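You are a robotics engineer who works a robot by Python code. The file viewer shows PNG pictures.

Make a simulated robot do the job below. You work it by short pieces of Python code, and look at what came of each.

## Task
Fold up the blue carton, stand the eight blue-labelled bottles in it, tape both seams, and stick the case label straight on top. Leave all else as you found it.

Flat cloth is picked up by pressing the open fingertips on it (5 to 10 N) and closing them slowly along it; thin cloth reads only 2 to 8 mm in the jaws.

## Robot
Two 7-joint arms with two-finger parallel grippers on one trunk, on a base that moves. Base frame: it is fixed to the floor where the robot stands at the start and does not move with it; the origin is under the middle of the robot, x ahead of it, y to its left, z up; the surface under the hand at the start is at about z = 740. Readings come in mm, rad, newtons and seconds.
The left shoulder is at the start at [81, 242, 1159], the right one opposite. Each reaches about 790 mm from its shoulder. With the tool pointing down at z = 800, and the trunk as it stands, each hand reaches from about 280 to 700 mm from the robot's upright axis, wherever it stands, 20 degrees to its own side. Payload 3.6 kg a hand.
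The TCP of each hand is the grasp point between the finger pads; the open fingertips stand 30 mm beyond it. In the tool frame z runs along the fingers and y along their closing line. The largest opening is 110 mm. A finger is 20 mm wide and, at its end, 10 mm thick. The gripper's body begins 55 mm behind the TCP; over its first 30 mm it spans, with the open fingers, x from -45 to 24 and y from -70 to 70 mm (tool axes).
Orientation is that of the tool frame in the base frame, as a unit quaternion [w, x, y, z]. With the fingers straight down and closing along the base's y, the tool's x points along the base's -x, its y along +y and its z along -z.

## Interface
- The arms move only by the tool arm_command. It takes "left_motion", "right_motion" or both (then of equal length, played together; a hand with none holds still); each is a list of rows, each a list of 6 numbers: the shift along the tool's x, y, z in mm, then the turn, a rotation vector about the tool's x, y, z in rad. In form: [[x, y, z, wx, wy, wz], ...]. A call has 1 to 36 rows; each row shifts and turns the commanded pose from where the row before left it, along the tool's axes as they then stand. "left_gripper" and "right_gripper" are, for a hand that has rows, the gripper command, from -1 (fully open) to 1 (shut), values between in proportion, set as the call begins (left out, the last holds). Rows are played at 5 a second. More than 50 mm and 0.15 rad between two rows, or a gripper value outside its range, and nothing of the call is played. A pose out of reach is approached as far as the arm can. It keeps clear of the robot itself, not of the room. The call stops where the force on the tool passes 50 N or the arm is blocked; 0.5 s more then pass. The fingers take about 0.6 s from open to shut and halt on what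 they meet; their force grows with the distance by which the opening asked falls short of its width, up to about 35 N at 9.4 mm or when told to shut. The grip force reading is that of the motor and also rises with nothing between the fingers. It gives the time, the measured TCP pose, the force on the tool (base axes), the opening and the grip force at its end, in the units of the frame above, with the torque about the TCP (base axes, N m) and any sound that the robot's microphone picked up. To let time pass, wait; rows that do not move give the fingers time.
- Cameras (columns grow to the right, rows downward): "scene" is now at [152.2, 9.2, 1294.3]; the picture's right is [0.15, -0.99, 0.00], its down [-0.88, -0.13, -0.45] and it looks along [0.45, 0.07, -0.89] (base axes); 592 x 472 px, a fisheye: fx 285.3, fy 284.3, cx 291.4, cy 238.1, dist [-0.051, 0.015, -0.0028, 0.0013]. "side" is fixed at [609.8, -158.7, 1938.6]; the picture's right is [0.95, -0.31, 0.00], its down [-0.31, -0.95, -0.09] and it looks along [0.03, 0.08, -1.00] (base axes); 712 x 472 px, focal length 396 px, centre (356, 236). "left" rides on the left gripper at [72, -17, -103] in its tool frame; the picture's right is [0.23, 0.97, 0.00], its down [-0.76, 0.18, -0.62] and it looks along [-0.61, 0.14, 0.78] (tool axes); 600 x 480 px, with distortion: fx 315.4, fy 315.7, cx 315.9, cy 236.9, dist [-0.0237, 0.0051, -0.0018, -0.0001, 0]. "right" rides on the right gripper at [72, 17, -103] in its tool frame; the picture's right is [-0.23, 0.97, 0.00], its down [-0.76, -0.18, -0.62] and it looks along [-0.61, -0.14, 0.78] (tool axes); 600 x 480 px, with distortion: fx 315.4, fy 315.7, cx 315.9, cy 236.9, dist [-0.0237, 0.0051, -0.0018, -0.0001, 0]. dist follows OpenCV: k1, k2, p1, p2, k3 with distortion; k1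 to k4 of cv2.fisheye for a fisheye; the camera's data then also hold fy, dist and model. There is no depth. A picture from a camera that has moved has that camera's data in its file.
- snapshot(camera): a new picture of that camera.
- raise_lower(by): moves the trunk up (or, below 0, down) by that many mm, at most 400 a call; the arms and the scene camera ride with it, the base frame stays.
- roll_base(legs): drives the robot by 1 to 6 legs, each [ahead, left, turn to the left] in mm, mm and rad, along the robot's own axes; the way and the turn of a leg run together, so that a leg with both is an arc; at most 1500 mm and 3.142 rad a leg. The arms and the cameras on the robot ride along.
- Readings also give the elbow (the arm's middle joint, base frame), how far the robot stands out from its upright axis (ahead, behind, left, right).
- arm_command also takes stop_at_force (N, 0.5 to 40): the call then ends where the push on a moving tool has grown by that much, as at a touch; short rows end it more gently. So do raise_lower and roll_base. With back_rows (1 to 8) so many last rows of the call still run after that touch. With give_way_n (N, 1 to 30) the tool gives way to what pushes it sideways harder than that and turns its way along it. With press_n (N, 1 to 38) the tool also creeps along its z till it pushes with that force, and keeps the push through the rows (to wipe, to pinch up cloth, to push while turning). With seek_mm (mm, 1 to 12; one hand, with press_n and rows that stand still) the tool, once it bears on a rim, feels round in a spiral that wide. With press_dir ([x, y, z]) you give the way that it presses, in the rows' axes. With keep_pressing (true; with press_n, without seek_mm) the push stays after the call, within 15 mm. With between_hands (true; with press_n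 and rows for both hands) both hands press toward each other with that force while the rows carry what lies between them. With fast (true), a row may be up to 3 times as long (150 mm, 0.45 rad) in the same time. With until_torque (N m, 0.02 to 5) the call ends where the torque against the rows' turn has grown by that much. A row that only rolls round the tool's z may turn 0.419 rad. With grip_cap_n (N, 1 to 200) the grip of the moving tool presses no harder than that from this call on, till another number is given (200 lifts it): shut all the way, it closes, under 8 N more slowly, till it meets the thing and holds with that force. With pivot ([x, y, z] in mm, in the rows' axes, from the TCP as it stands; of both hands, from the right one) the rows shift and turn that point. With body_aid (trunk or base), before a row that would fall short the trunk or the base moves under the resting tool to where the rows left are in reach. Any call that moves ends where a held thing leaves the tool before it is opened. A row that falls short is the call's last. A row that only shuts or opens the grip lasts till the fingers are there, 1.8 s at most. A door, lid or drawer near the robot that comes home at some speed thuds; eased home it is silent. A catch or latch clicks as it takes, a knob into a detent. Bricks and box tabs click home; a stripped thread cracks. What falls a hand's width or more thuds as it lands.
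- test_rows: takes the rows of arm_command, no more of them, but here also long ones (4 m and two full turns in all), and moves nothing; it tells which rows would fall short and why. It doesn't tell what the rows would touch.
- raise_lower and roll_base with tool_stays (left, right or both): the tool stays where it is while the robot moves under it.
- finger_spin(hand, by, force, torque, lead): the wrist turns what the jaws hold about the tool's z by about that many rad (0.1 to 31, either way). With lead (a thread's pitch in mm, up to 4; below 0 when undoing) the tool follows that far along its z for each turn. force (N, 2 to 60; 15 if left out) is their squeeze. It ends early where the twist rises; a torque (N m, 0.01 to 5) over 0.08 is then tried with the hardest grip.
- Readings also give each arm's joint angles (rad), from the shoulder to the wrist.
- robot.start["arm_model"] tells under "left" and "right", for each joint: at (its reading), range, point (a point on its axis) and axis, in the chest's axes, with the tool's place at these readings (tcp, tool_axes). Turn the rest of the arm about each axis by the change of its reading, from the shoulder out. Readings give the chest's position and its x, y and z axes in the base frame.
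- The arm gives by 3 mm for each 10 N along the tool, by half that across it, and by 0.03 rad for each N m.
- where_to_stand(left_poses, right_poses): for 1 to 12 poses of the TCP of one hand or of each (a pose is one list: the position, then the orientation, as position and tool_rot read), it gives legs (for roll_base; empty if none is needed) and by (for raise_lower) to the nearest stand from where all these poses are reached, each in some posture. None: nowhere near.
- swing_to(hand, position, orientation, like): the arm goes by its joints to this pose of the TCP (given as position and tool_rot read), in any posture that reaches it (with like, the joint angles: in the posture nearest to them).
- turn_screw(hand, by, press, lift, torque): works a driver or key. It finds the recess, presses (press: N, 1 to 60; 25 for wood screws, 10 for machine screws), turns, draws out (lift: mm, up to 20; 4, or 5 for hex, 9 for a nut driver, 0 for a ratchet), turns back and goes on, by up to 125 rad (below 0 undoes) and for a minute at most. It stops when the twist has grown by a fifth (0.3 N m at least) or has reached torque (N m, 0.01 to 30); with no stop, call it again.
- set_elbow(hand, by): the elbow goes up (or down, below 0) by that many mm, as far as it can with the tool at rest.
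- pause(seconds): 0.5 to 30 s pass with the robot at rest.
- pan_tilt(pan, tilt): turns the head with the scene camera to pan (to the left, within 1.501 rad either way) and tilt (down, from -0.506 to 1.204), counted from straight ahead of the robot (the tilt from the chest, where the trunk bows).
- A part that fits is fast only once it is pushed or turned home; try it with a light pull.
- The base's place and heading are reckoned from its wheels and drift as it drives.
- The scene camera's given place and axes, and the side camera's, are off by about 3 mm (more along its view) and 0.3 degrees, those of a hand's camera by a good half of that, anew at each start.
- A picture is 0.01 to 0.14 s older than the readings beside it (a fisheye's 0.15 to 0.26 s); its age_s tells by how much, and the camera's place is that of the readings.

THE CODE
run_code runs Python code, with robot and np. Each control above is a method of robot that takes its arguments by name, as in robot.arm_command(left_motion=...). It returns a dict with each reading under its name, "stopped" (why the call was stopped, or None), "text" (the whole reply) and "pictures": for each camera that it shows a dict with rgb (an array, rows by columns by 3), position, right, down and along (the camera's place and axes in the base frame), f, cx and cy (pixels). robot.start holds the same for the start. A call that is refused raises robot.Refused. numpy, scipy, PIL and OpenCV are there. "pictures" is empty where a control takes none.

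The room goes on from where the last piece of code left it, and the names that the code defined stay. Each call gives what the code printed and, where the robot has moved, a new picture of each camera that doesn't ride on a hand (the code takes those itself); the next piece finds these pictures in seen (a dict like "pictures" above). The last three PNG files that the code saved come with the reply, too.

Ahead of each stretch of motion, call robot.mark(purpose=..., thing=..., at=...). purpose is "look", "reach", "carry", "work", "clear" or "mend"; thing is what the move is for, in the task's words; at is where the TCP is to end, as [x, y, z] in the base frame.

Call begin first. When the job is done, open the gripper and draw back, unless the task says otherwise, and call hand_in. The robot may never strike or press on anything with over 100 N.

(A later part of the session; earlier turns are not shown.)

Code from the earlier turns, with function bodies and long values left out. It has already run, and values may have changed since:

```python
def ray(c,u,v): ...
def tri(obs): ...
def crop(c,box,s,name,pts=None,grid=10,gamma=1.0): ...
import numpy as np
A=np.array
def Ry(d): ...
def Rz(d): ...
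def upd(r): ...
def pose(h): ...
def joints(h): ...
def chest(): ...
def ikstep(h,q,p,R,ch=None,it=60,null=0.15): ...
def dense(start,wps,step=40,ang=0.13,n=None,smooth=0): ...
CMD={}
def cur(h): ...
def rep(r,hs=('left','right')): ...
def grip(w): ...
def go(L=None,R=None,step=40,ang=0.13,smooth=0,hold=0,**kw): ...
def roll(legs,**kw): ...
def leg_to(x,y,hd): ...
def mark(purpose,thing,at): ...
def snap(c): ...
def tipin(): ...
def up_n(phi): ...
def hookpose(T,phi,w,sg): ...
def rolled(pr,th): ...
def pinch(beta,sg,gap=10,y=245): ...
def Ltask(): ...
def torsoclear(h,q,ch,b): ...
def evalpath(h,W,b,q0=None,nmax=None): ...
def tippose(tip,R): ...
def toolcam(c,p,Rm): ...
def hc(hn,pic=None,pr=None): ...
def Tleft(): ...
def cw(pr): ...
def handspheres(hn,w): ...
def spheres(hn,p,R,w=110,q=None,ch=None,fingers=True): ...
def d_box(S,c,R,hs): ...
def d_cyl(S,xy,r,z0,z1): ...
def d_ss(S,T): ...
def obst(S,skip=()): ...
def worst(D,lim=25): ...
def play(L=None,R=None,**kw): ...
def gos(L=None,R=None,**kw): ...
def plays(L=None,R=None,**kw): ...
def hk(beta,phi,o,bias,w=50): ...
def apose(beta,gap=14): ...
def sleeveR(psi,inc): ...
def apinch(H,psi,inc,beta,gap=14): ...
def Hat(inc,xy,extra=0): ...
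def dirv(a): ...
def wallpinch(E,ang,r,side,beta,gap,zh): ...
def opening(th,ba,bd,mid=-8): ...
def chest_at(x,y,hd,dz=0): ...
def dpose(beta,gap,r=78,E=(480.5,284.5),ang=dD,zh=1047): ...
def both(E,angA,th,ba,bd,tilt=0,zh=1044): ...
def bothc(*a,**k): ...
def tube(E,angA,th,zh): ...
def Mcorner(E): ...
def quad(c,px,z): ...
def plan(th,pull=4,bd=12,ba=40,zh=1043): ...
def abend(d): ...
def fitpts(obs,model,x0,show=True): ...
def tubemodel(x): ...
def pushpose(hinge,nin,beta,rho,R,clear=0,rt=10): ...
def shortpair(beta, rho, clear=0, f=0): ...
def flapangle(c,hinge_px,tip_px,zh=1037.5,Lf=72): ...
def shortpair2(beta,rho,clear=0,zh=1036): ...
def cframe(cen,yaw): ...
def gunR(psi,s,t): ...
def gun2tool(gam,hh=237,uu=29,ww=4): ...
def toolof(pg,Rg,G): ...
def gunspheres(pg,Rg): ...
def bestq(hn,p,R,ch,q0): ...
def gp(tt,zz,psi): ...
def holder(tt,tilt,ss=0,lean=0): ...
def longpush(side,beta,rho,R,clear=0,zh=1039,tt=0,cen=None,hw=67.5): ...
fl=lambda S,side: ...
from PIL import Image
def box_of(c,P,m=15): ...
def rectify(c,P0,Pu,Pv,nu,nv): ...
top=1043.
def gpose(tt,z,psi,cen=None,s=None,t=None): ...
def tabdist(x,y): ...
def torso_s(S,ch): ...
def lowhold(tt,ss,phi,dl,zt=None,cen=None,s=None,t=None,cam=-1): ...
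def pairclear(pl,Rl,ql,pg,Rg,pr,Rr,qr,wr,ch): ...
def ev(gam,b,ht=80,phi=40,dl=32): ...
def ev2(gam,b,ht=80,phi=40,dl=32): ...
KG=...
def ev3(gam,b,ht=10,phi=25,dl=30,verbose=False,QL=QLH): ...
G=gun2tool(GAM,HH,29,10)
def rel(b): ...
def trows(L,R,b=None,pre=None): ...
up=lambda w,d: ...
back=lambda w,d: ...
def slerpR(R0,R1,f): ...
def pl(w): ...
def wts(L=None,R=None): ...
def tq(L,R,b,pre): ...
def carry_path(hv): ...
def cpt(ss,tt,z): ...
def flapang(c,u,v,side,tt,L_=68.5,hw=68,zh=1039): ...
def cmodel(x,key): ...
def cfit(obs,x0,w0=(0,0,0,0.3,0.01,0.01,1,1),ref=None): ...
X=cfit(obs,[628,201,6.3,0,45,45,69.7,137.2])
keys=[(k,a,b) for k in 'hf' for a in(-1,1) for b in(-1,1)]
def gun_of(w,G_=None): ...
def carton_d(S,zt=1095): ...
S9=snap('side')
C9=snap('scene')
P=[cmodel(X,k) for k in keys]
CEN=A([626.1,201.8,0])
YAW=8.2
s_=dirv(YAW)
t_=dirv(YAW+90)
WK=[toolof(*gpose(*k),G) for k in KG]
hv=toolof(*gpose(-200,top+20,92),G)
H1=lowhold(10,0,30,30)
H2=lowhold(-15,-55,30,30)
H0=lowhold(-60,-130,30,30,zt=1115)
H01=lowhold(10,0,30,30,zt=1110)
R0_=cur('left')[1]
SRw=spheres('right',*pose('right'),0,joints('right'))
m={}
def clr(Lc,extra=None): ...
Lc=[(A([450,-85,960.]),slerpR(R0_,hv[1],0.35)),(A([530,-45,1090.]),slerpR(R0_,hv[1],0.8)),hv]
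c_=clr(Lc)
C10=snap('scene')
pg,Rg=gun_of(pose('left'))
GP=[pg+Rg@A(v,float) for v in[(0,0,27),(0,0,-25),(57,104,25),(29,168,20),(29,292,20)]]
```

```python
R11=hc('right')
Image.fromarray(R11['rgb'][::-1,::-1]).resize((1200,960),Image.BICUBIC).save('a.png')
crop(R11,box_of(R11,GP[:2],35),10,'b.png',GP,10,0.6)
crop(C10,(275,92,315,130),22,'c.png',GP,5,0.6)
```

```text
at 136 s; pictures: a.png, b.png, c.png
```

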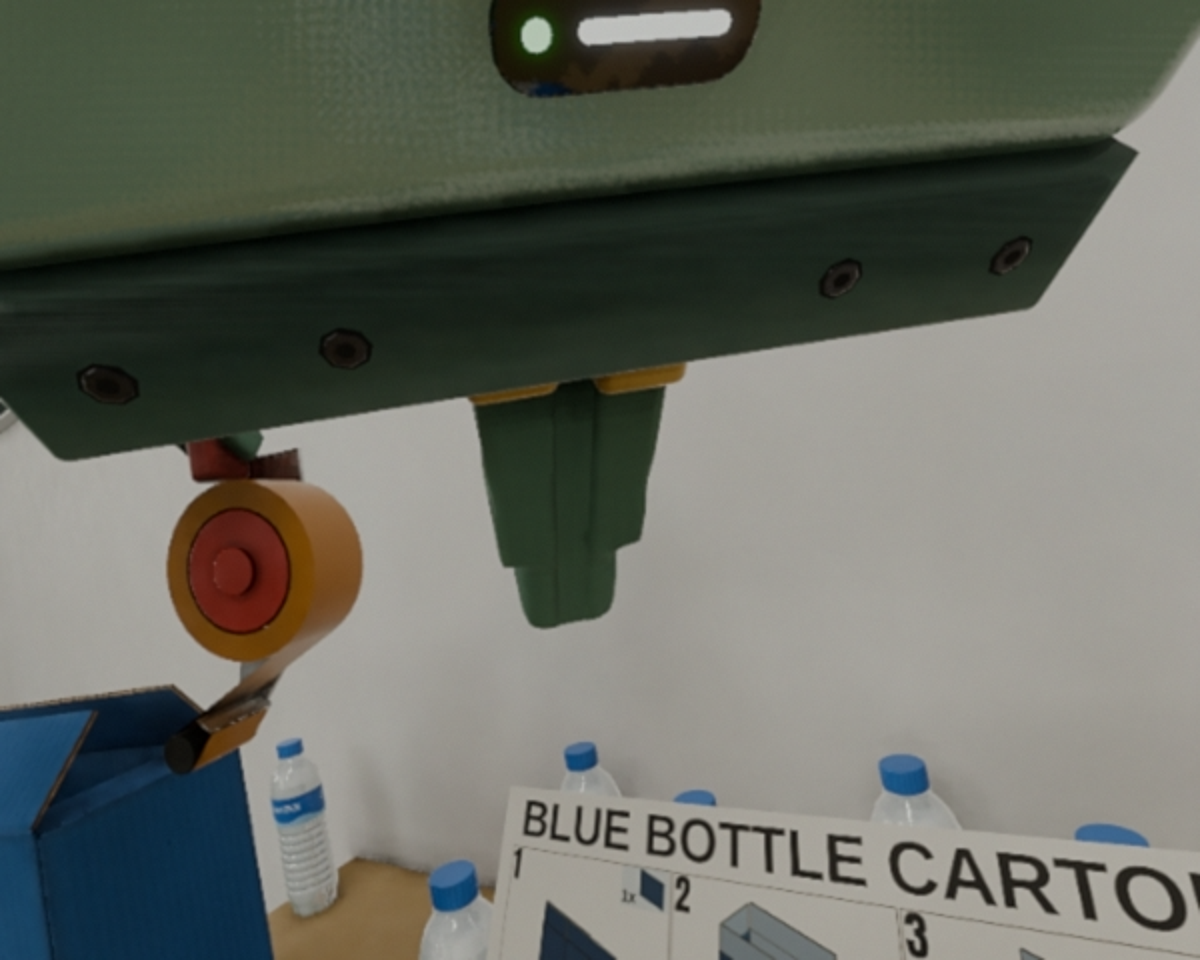

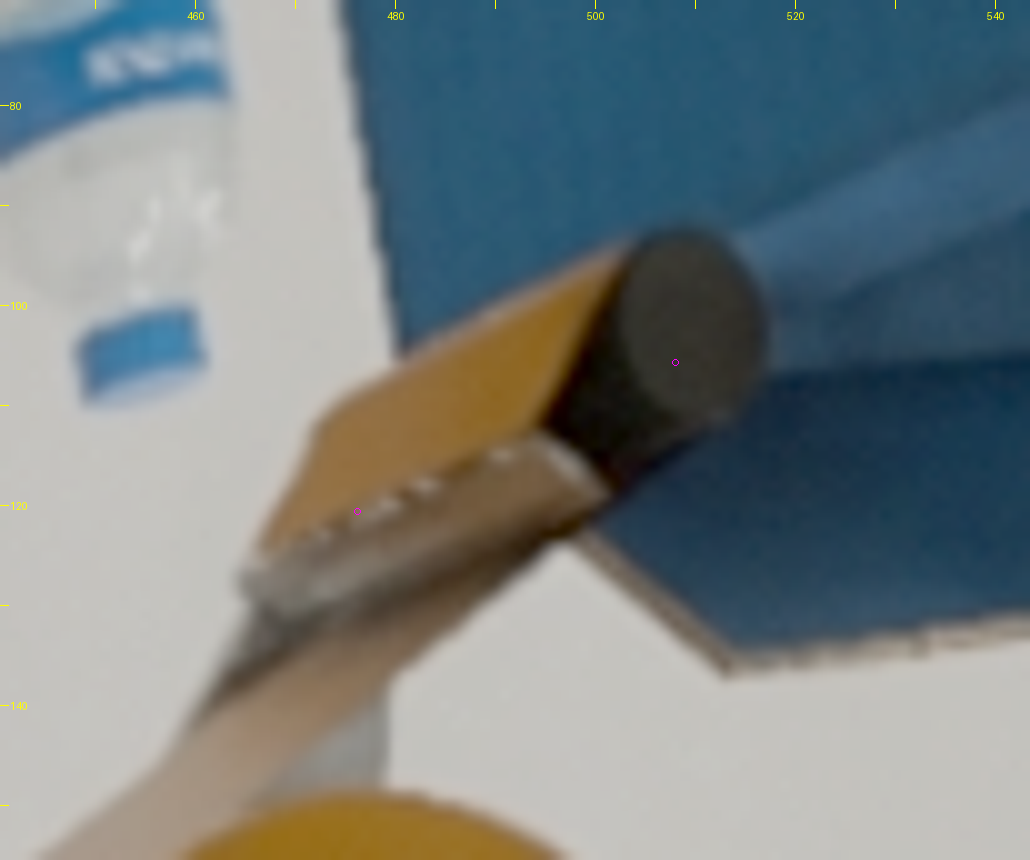

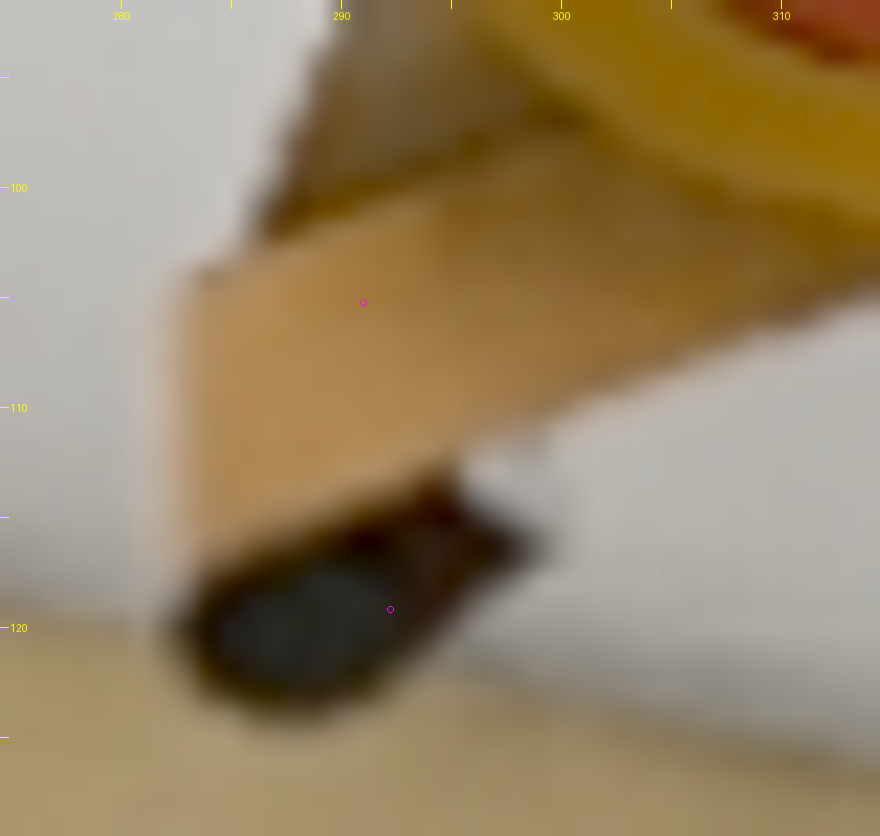

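```python
def gunuv(c,u,v,w,pg=None,Rg=None):
    if pg is None: pg,Rg=gun_of(pose('left'))
    d=ray(c,u,v); d=d[1] if isinstance(d,tuple) else d
    o=(A(c['position'])-pg)@Rg; dd=d@Rg; k=(w-o[2])/dd[2]; return (o+k*dd).round(1)
for w in(22,25,28):
    print(w,'roller',gunuv(R11,509.8,101.7,w),'blade edge',gunuv(R11,494.5,112.5,w),'blade back',gunuv(R11,501.3,118.7,w),'roll',gunuv(R11,599-119.7,479-285.3,w))
    print('   scene roller',gunuv(C10,288,120.3,w),'blade',gunuv(C10,299.5,116.5,w),gunuv(C10,294.5,112.7,w))
for w in(-22,-25,-28): print(w,'far blade edge',gunuv(R11,464.5,126.5,w),'tape tangent',gunuv(R11,473,111,w))
print('near tape tangent',gunuv(R11,503,94,24))
print([gunuv(R11,u,v,27) for u,v in[(509.5,92.3),(510,111.3),(502.5,101),(517.3,102)]])
print(tri([(R11,509.8,101.7),(C10,288,120.3)]),pg+Rg@A([0,0,27]))
```

```text
22 roller [-9.2 -6.5 22. ] blade edge [16.8  5.5 22. ] blade back [ 7.6 13.6 22. ] roll [ 55.8 100.3  22. ]
   scene roller [-8.5 -6.9 22. ] blade [15.3  3.6 22. ] [ 4.5 14.2 22. ]
25 roller [-5.8 -5.4 25. ] blade edge [20.   6.4 25. ] blade back [10.9 14.4 25. ] roll [ 58.6 100.3  25. ]
   scene roller [-8.7 -4.5 25. ] blade [15.  6. 25.] [ 4.2 16.6 25. ]
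28 roller [-2.3 -4.4 28. ] blade edge [23.2  7.3 28. ] blade back [14.2 15.3 28. ] roll [ 61.4 100.3  28. ]
   scene roller [-8.9 -2.  28. ] blade [14.7  8.4 28. ] [ 4.  18.9 28. ]
-22 far blade edge [ 23.6   7.5 -22. ] tape tangent [  6.1 -12.4 -22. ]
-25 far blade edge [ 20.9   6.7 -25. ] tape tangent [  3.3 -13.4 -25. ]
-28 far blade edge [ 18.1   5.8 -28. ] tape tangent [  0.4 -14.4 -28. ]
near tape tangent [  2.1 -15.6  24. ]
[array([ -5. , -16.1,  27. ]), array([-1.8,  6.9, 27. ]), array([ 7.6, -6.1, 27. ]), array([-15.2,  -3.8,  27. ])]
(array([ 630.56,    7.94, 1057.27]), [0.1, 0.1]) [ 627.52   -1.3  1063.34]
at 136 s; pictures: none, as the robot has not moved
```

```python
G=(A([36.5,202.5,11.]),G[1]); RR_=11.5
GS=A([[0,0,-15,12],[0,0,0,12],[0,0,15,12],[20,16,-17,8],[20,16,0,8],[20,16,17,8]]+[[65+25*np.cos(a),106+25*np.sin(a),0,32] for a in np.arange(8)*np.pi/4]+[[25,45,0,24],[36.5,185,4,18],[36.5,215,4,18],[36.5,245,4,18],[36.5,280,4,18]],float)
hv=cur('left')
KG=[(-158,top-48,98),(-148,top,96),(-125,top+11,92),(-50,top+11,90),(40,top+11,90),(137,top+11,80),(145,top+8,55),(148,top,30),(148,top-55,25),(150,top-60,55),(170,top-70,70)]
WK=[toolof(*gpose(*k),G) for k in KG]
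for b in [(70,70,-0.05,150),(80,70,-0.02,150),(85,60,0.0,150),(80,90,-0.1,150),(90,80,-0.05,150),(75,40,0.05,150)]:
    print(b,'%.0f'%tabdist(*b[:2])[0],'L:',tq([hv]+WK,None,b,None))
    o=ev3(55,b,phi=30); print('    ',o)
```

```text
(70, 70, -0.05, 150) 272 L: every row is in reach
     (array([1.21, 0.28, 0.91, 0.32, 1.44, 0.83, 0.76]), array([1.99, 0.43, 1.32, 0.76, 2.34, 1.69, 1.91]), array([36.66, 30.2 ]), np.float64(154.6137249918802), np.float64(88.87586909114324))
(80, 70, -0.02, 150) 262 L: every row is in reach
     (array([1.2 , 0.25, 0.91, 0.31, 1.43, 0.83, 0.74]), array([1.99, 0.47, 1.35, 0.7 , 2.36, 1.63, 1.89]), array([34.58, 30.2 ]), np.float64(147.40978074676792), np.float64(81.37227789582005))
(85, 60, 0.0, 150) 255 L: every row is in reach
     (array([1.19, 0.26, 0.91, 0.31, 1.43, 0.83, 0.75]), array([1.98, 0.46, 1.35, 0.69, 2.37, 1.6 , 1.86]), array([31.91, 30.2 ]), np.float64(147.56565153773502), np.float64(76.52752837801123))
(80, 90, -0.1, 150) 266 L: every row is in reach
     (array([1.12, 0.29, 0.59, 0.23, 1.37, 0.78, 0.64]), array([2.  , 0.44, 1.31, 0.72, 2.32, 1.7 , 1.95]), array([39.5, 30.2]), np.float64(155.95880521223143), np.float64(81.92957952504452))
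(90, 80, -0.05, 150) 254 L: every row is in reach
     (array([1.15, 0.26, 0.87, 0.24, 1.38, 0.79, 0.65]), array([1.97, 0.47, 1.34, 0.67, 2.35, 1.63, 1.91]), array([35.47, 30.2 ]), np.float64(148.93511793888015), np.float64(73.56067172118627))
(75, 40, 0.05, 150) 261 L: every row is in reach
     (array([1.23, 0.25, 0.82, 0.41, 0.02, 0.89, 0.87]), array([2.  , 0.45, 1.36, 0.73, 2.39, 1.59, 1.83]), array([29.32, 30.2 ]), np.float64(146.42671369286077), np.float64(84.97075397132889))
at 136 s; pictures: scene, side
```

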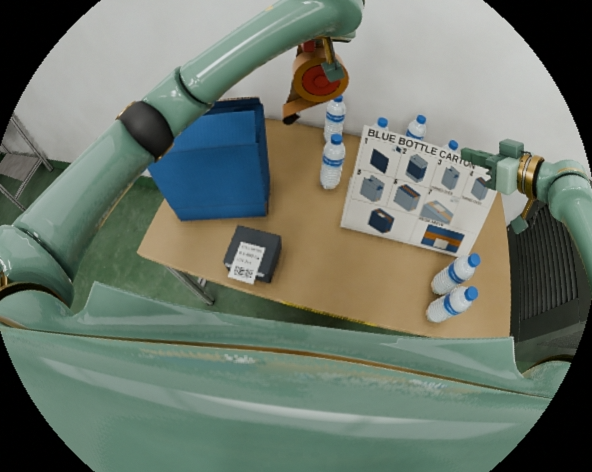

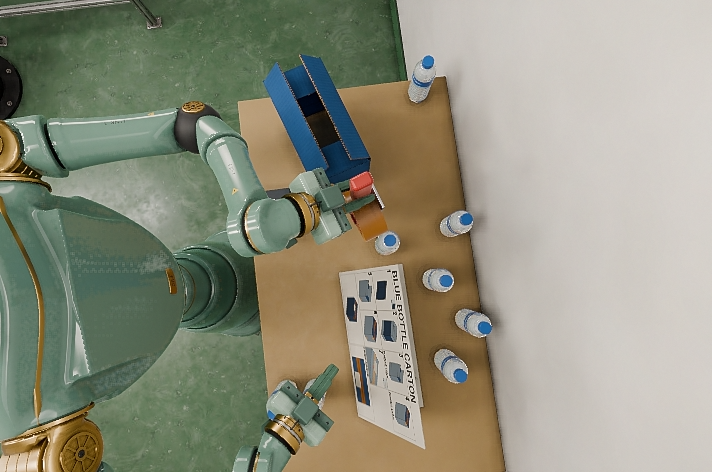

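```python
mark('carry','tape gun',hv[0])
r=roll([leg_to(80,70,-0.04)],tool_stays='left')
print(r['left_elbow'],r['right_elbow'])
dzE=1370-r['left_elbow'][2]
if dzE>30:
    r=upd(robot.set_elbow(hand='left',by=float(dzE))); CMD.clear(); rep(r); print(r['left_elbow'])
R12=hc('right'); C11=snap('scene'); S10=snap('side')
Image.fromarray(R12['rgb'][::-1,::-1]).resize((1200,960),Image.BICUBIC).save('a.png')
```

```text
t 138.8 stopped: None
  left [648.7, -37.1, 1258.3] F [-0.2, 0.2, -4.2] T [0.08, 0.06, 0.01] open 21.8 35.1 q [ 1.38 -0.25 -1.04  1.26  0.93 -2.27  1.95]
  right [518.6, -220.7, 1158.8] F [0.7, -1.0, -0.2] T [-0.04, -0.03, 0.0] open 0.0 27.1 q [ 0.31  1.23 -0.25  2.28  1.4  -0.99  0.49]
  base [82.1, 68.0, -0.042]
[418.2, 195.6, 1253.9] [158.7, -469.0, 1213.8]
t 140.1 stopped: None
  left [648.6, -36.9, 1258.2] F [0.5, -0.4, -4.4] T [0.05, 0.06, -0.02] open 21.8 34.9 q [ 1.8  -0.14 -1.61  1.26  1.42 -1.95  2.19]
  right [518.7, -220.4, 1158.5] F [-0.9, -0.3, 0.1] T [0.0, -0.01, -0.03] open 0.0 27.1 q [ 0.31  1.23 -0.25  2.28  1.4  -0.99  0.48]
[428.3, 220.4, 1364.7]
at 140 s; pictures: scene, side, a.png
```

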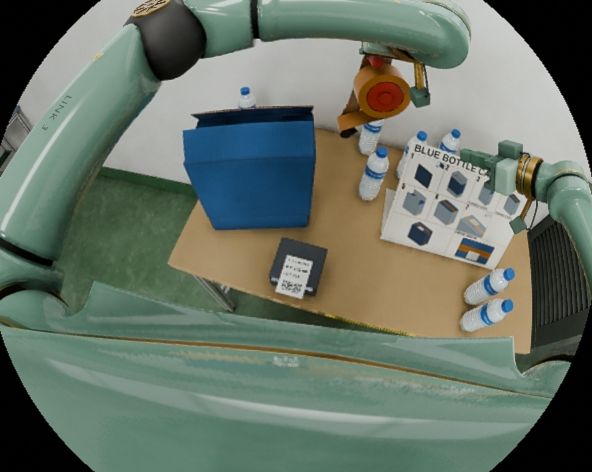

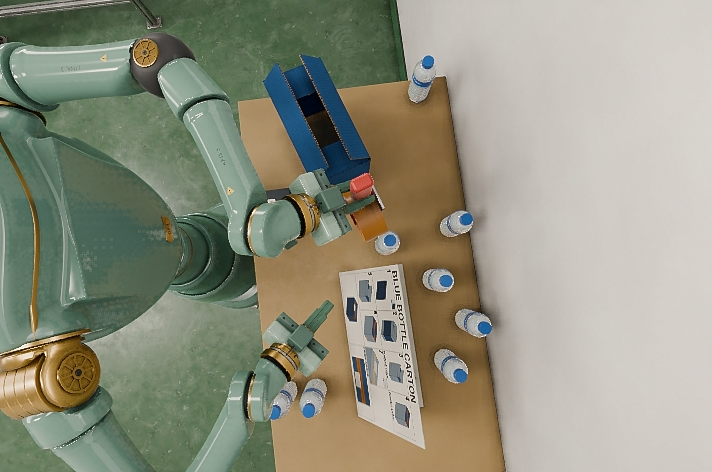

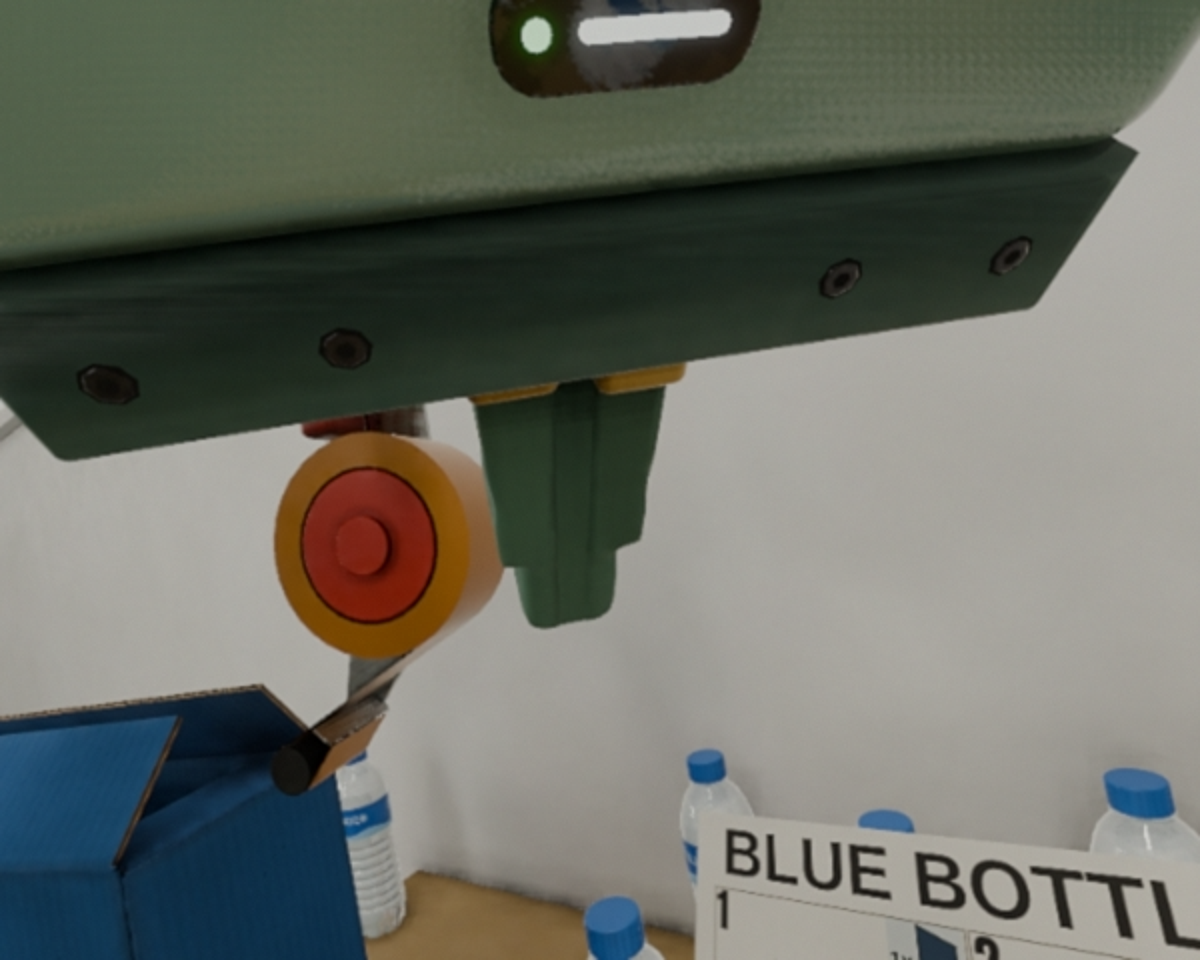

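```python
pg,Rg=gun_of(pose('left'))
GP=[pg+Rg@A(v,float) for v in[(0,0,25),(26,11.3,25),(26,11.3,-25)]]
P=[cmodel(X,k) for k in keys]
crop(R12,(390,0,600,160),6,'a.png',P+GP,10,0.6)
crop(C11,(175,95,365,240),7,'b.png',P+GP,10,0.7)
```

```text
at 140 s; pictures: a.png, b.png
```

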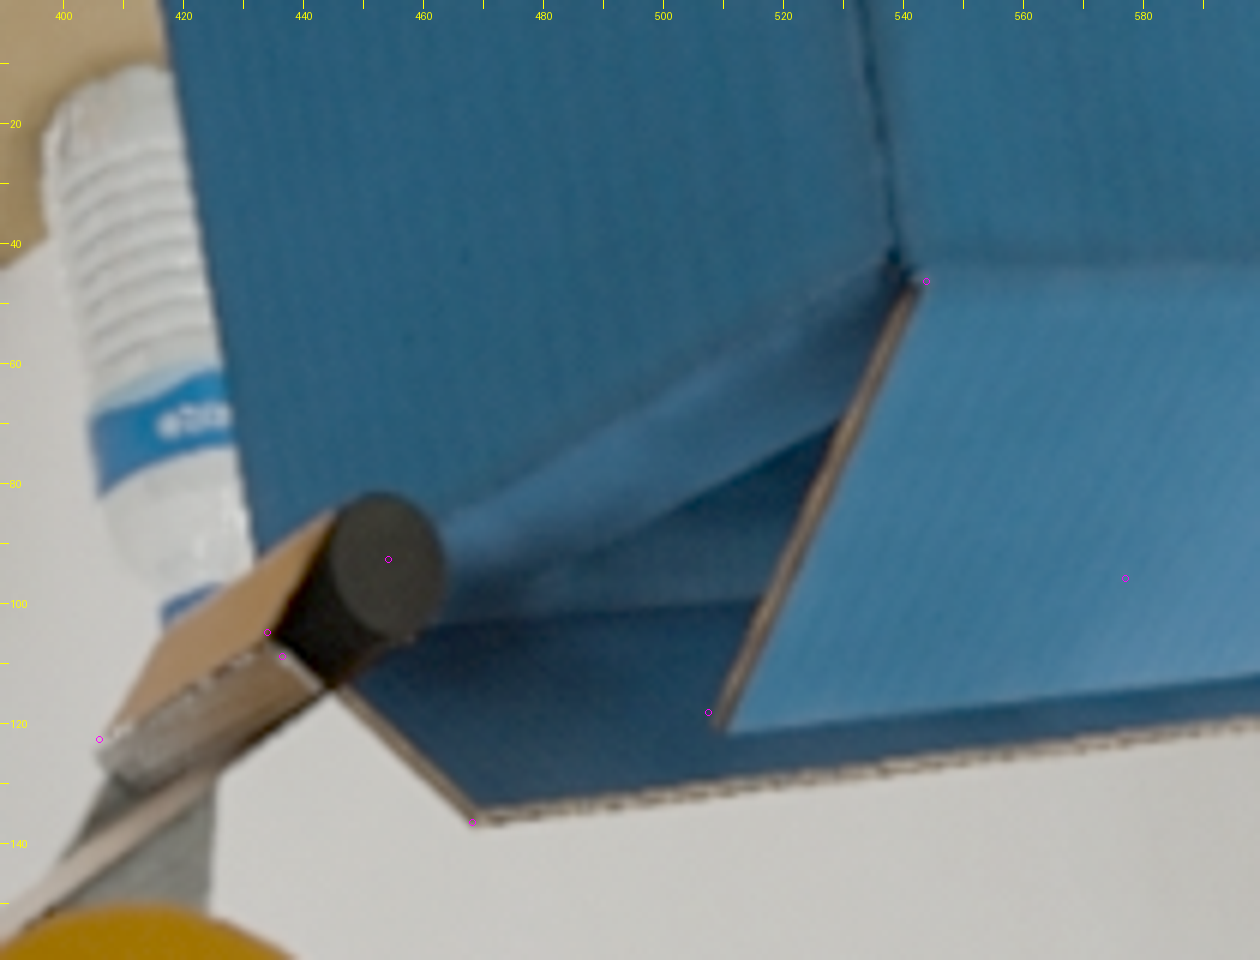

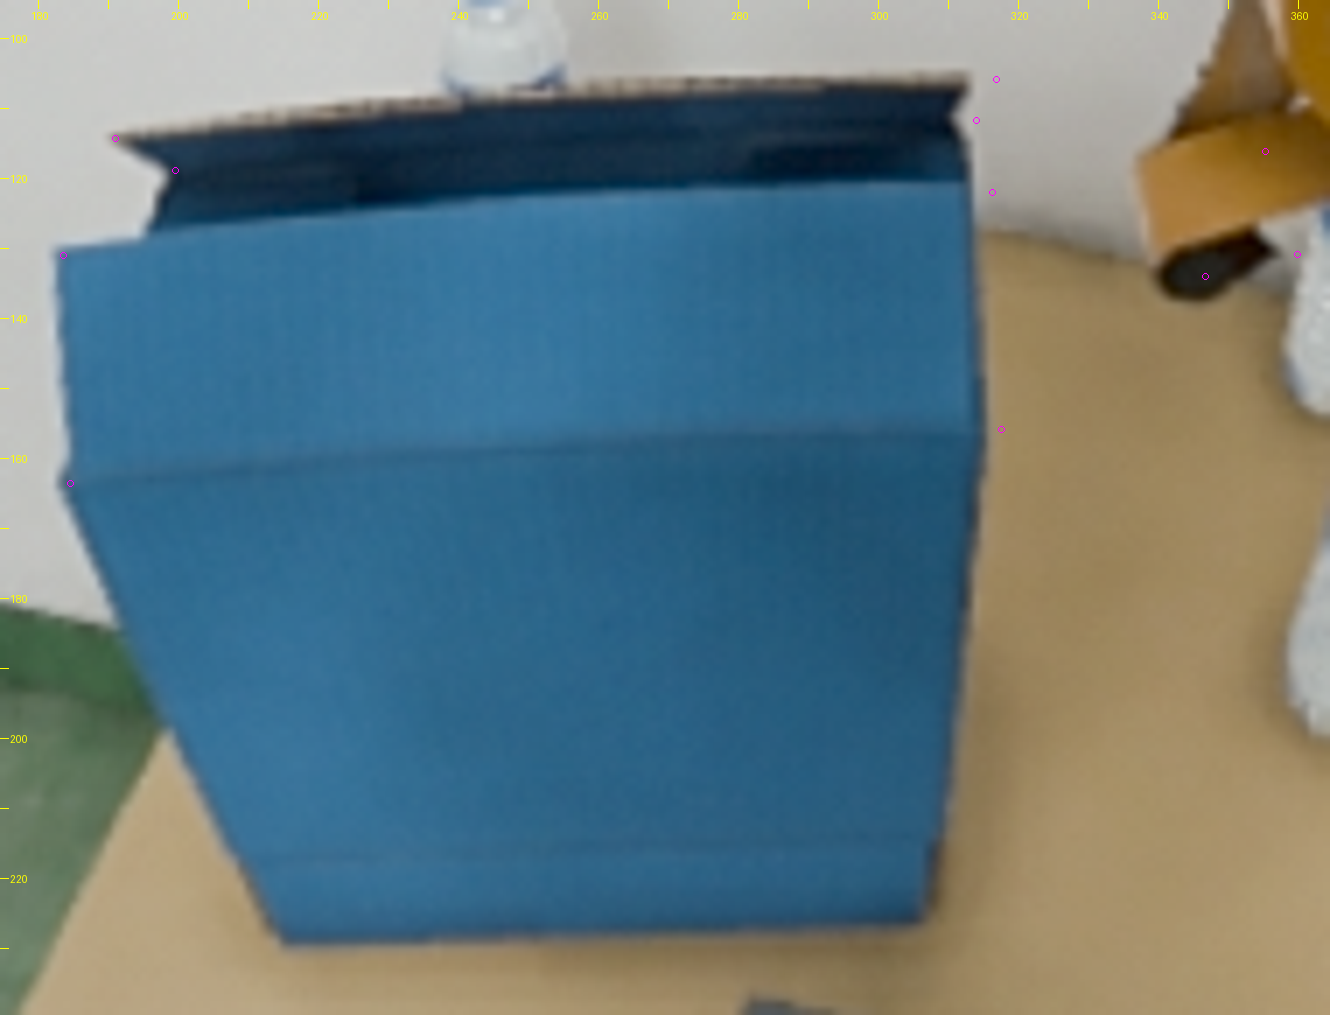

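```python
def flaps_d(S,bn=44,bf=41):
    d=d_box(S,CEN+[0,0,(740+1040)/2],Rz(YAW),A([71,138,150.]))
    for side,b in((-1,bn),(1,bf)):
        Rf=Rz(YAW)@Ry(-side*b); d=min(d,d_box(S,CEN+side*68*s_+[0,0,1039]+34*Rf[:,2],Rf,A([1.6,135,34.])))
    return d
WH=100
Hc=lambda z,tt=15,ss=0:lowhold(tt,ss,30,30,zt=z)
Rin=[lowhold(-210,-150,28,32,zt=1095),lowhold(-60,-105,30,30,zt=1118),Hc(1108)]
SLn=np.r_[gunspheres(*gun_of(pose('left'))),spheres('left',*pose('left'),20,joints('left'))]
q=joints('right')
for w in dense(cur('right'),Rin+[Hc(1095)],35,0.12,smooth=25):
    q,ep,er=ikstep('right',q,*w); SR=spheres('right',*w,WH,q)
    print(w[0].round(),q,'left %.0f'%d_ss(SR,SLn),'carton %.0f'%flaps_d(SR),'torso %.0f'%torsoclear('right',q,chest(),None),worst(obst(SR,('gun',)),50))
r=go(None,Rin+[Hc(1035)],step=35,smooth=25,test=True)
```

```text
[ 514. -187. 1151.] [ 0.37  1.13 -0.34  2.34  1.29 -1.08  0.6 ] left 92 carton 216 torso 187 {}
[ 508. -153. 1144.] [ 0.41  1.02 -0.42  2.38  1.19 -1.17  0.69] left 72 carton 187 torso 165 {}
[ 503. -120. 1136.] [ 0.45  0.92 -0.5   2.41  1.1  -1.25  0.76] left 55 carton 162 torso 143 {}
[ 498.  -86. 1129.] [ 0.47  0.81 -0.59  2.42  1.01 -1.33  0.82] left 48 carton 140 torso 121 {}
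[ 493.  -53. 1122.] [ 0.49  0.7  -0.67  2.42  0.92 -1.4   0.86] left 47 carton 124 torso 100 {}
[ 494.  -19. 1122.] [ 0.53  0.59 -0.75  2.39  0.86 -1.47  0.91] left 48 carton 114 torso 84 {}
[ 499.   15. 1126.] [ 0.58  0.48 -0.81  2.35  0.82 -1.54  0.95] left 46 carton 99 torso 74 {}
[ 504.   49. 1131.] [ 0.63  0.37 -0.87  2.29  0.78 -1.58  0.98] left 47 carton 77 torso 66 {}
[ 509.   83. 1136.] [ 0.68  0.27 -0.93  2.22  0.74 -1.6   1.01] left 61 carton 64 torso 62 {}
[ 519.  115. 1139.] [ 0.73  0.19 -0.98  2.12  0.7  -1.59  1.03] left 58 carton 55 torso 61 {}
[ 541.  140. 1138.] [ 0.8   0.13 -1.01  1.99  0.68 -1.52  1.02] left 45 carton 36 torso 74 {}
[ 566.  164. 1135.] [ 0.87  0.07 -1.05  1.84  0.66 -1.42  1.01] left 40 carton 24 torso 85 {}
[ 591.  188. 1132.] [ 0.94  0.01 -1.09  1.68  0.64 -1.32  0.99] left 39 carton 24 torso 97 {}
[ 607.  203. 1118.] [ 0.98 -0.02 -1.13  1.55  0.61 -1.21  0.98] left 54 carton 4 torso 101 {}
test 16 rows: every row is in reach
at 140 s; pictures: scene, side
```

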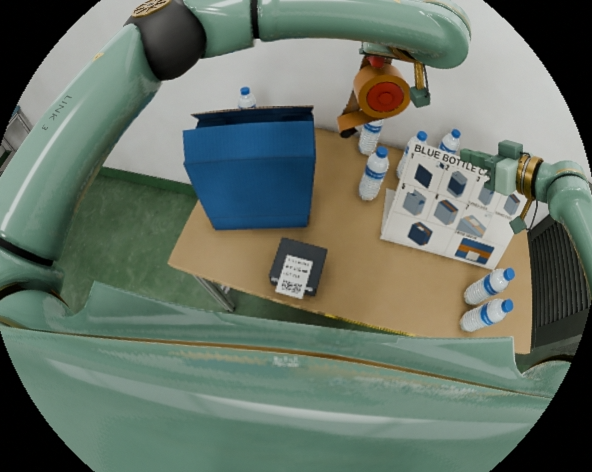

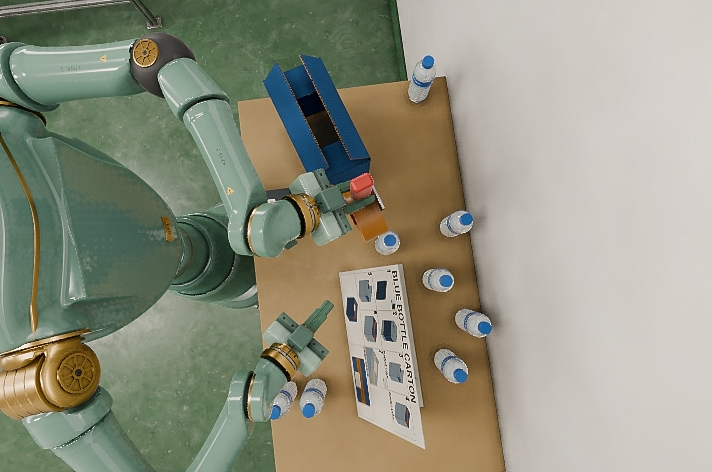

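```python
mark('reach','long bottom flaps of the carton',Hc(1098)[0])
r=go(None,Rin+[Hc(1098)],step=35,smooth=25,rg=grip(104))
R13=hc('right')
P=[cmodel(X,k) for k in keys]+[cpt(sd*22,tt,1089) for sd in(-1,1) for tt in(-60,-30,0,30,60)]
crop(R13,(0,0,600,330),2.3,'a.png',P,20,0.7)
```

```text
t 143.5 stopped: None right joints allow a turn about the tool's z of: [0.698, -2.094]
  right [605.4, 204.3, 1122.5] F [0.0, -0.9, -0.2] T [0.0, 0.01, 0.02] open 103.6 0.0 q [ 0.85 -0.1  -0.96  1.56  0.57 -1.28  0.82]
   err right [-1.68  0.94  1.71] 0.002
at 144 s; pictures: scene, side, a.png
```

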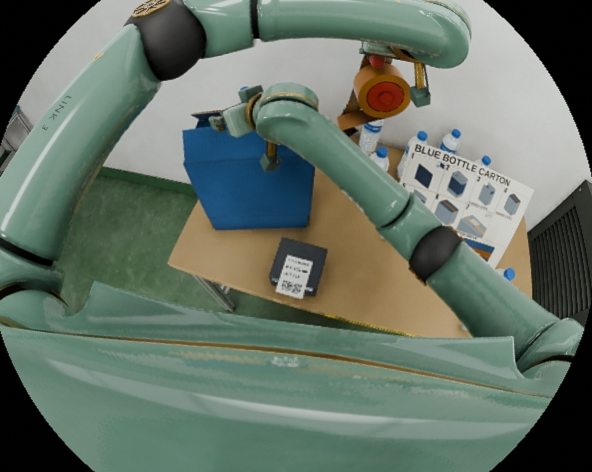

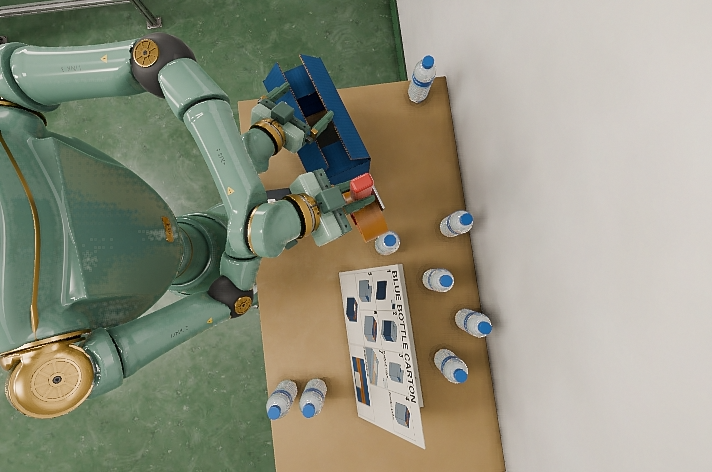

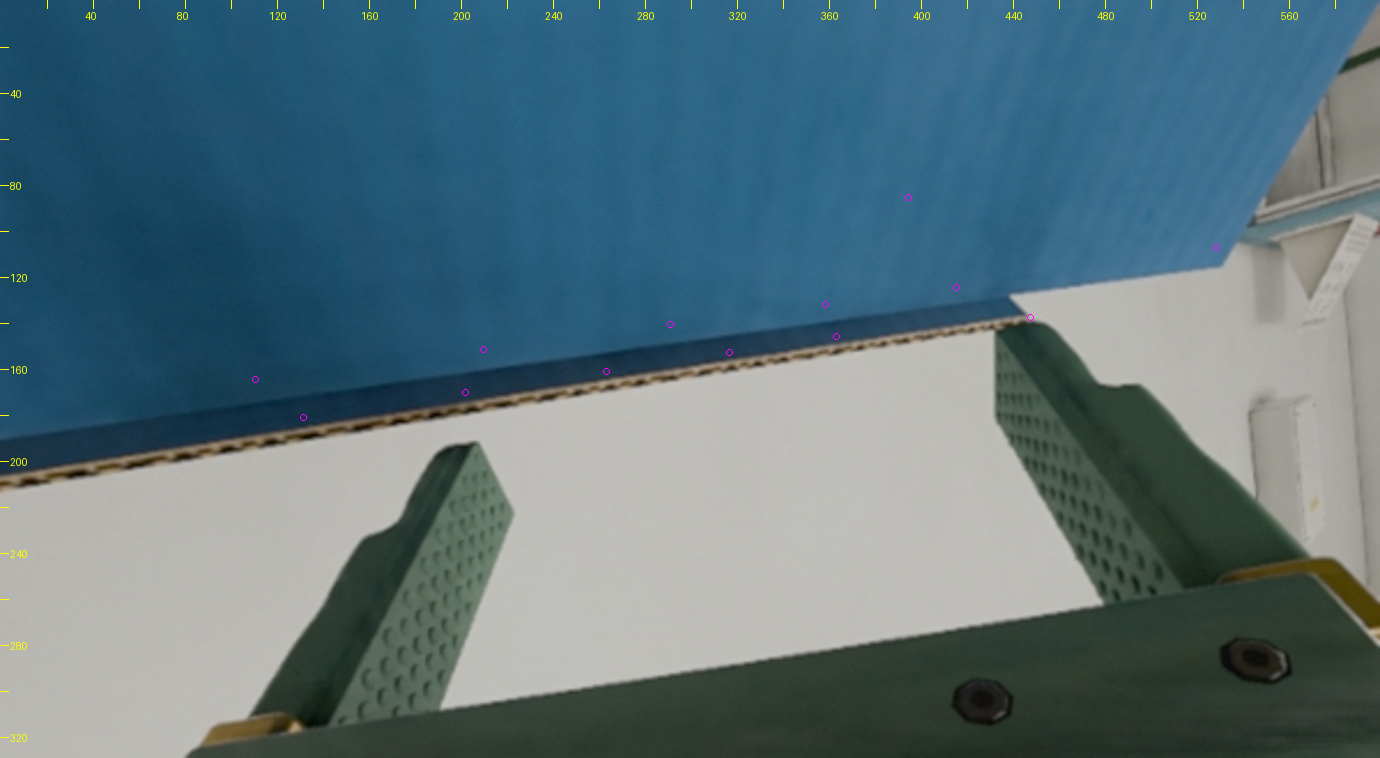

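```python
mark('work','long bottom flaps of the carton',Hc(1038)[0])
r=go(None,[Hc(1065)],step=8)
assert np.hypot(*r['right_force'][:2])<6
r=go(None,[Hc(1038)],step=7,hold=2)
R14=hc('right')
P=[cmodel(X,k) for k in keys[:4]]+[cpt(0,tt,top) for tt in(-60,-30,0,30,60,137)]
crop(R14,(0,0,600,330),2.3,'a.png',P,20,0.7)
```

```text
t 145.0 stopped: None right joints allow a turn about the tool's z of: [0.698, -2.443]
  right [604.1, 202.6, 1094.0] F [-1.6, -1.8, 11.3] T [-0.42, -0.36, -0.02] open 103.6 0.0 q [ 0.81 -0.08 -1.    1.53  0.5  -1.19  0.8 ]
   err right [-2.98 -0.76  6.21] 0.013
t 146.4 stopped: stopped in row 5 (right hand): the force on the tool passed its limit at 52 N (the readings are from after the stop); the commanded pose is now the measured one right joints allow a turn about the tool's z of: [0.698, -2.443] stops so far: 1, the hardest at 52 N stopped in row 5 (right hand): the force on the tool passed its limit at 52 N (the readings are from after the stop); the commanded pose is now the measured one
  right [604.3, 205.5, 1091.5] F [-1.5, 0.7, 4.8] T [-0.19, -0.06, 0.02] open 106.5 0.6 q [ 0.82 -0.07 -1.03  1.54  0.48 -1.15  0.78]
   err right [-2.78  2.14 30.71] 0.059
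at 147 s; hardest force stop 52 N; pictures: scene, side, a.png
```

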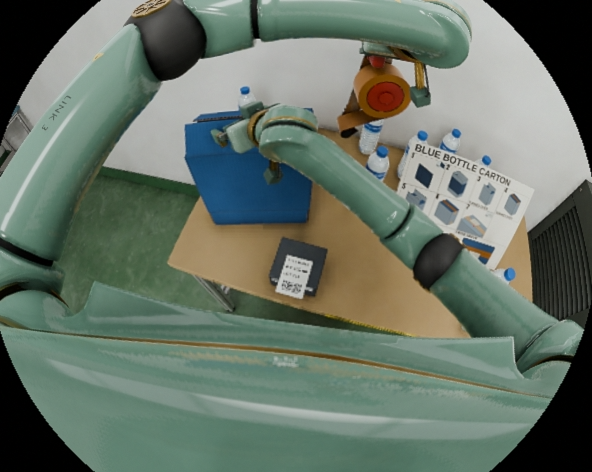

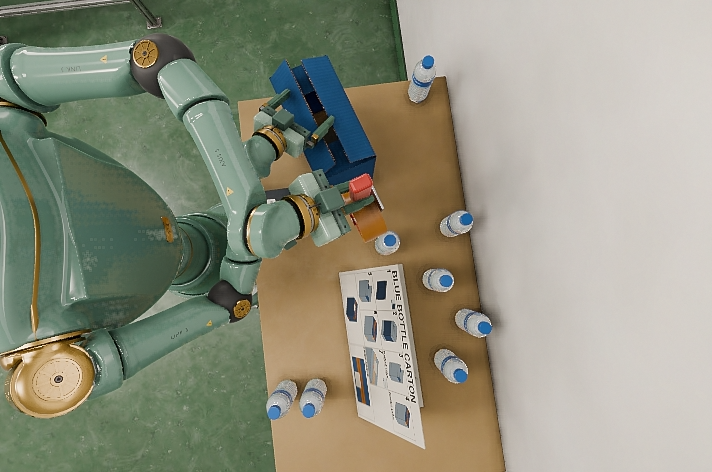

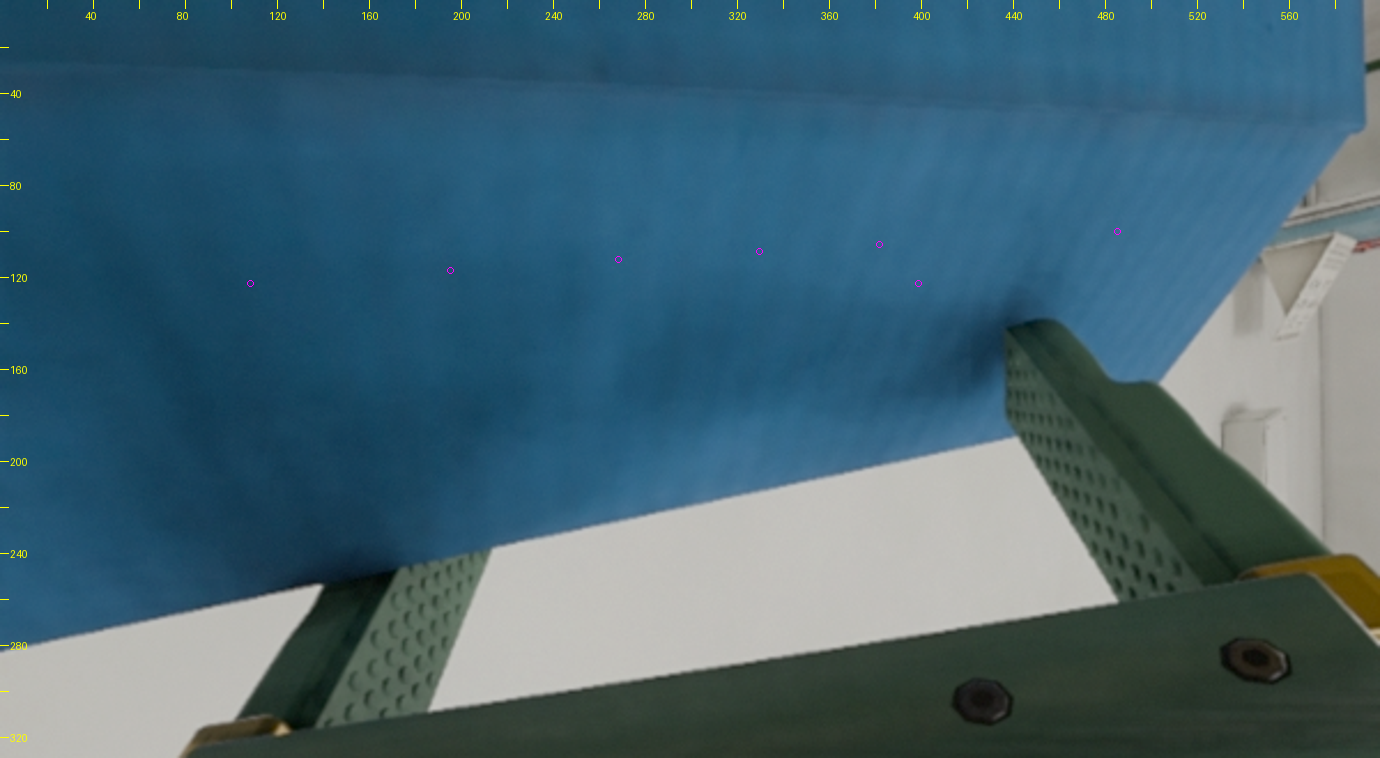

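```python
S11=snap('side'); C12=snap('scene')
P=[cmodel(X,k) for k in keys]+[cmodel(X,('b',a,b)) for a in(-1,1) for b in(-1,1)]
p,Rr_=pose('right'); tips=[p+Rr_@A([9,sg*58,30]) for sg in(-1,1)]
print([((tp-CEN)@s_,(tp-CEN)@t_,tp[2]) for tp in tips])
crop(S11,(245,45,390,215),7,'a.png',P+tips,10,0.7); crop(C12,(175,95,325,240),7,'b.png',P+tips,10,0.7)
```

```text
[(np.float64(28.614954530277377), np.float64(-31.86545829556036), np.float64(1071.8623018214919)), (np.float64(-32.089636537884886), np.float64(66.84909026235098), np.float64(1066.725130785312))]
at 147 s; pictures: a.png, b.png
```

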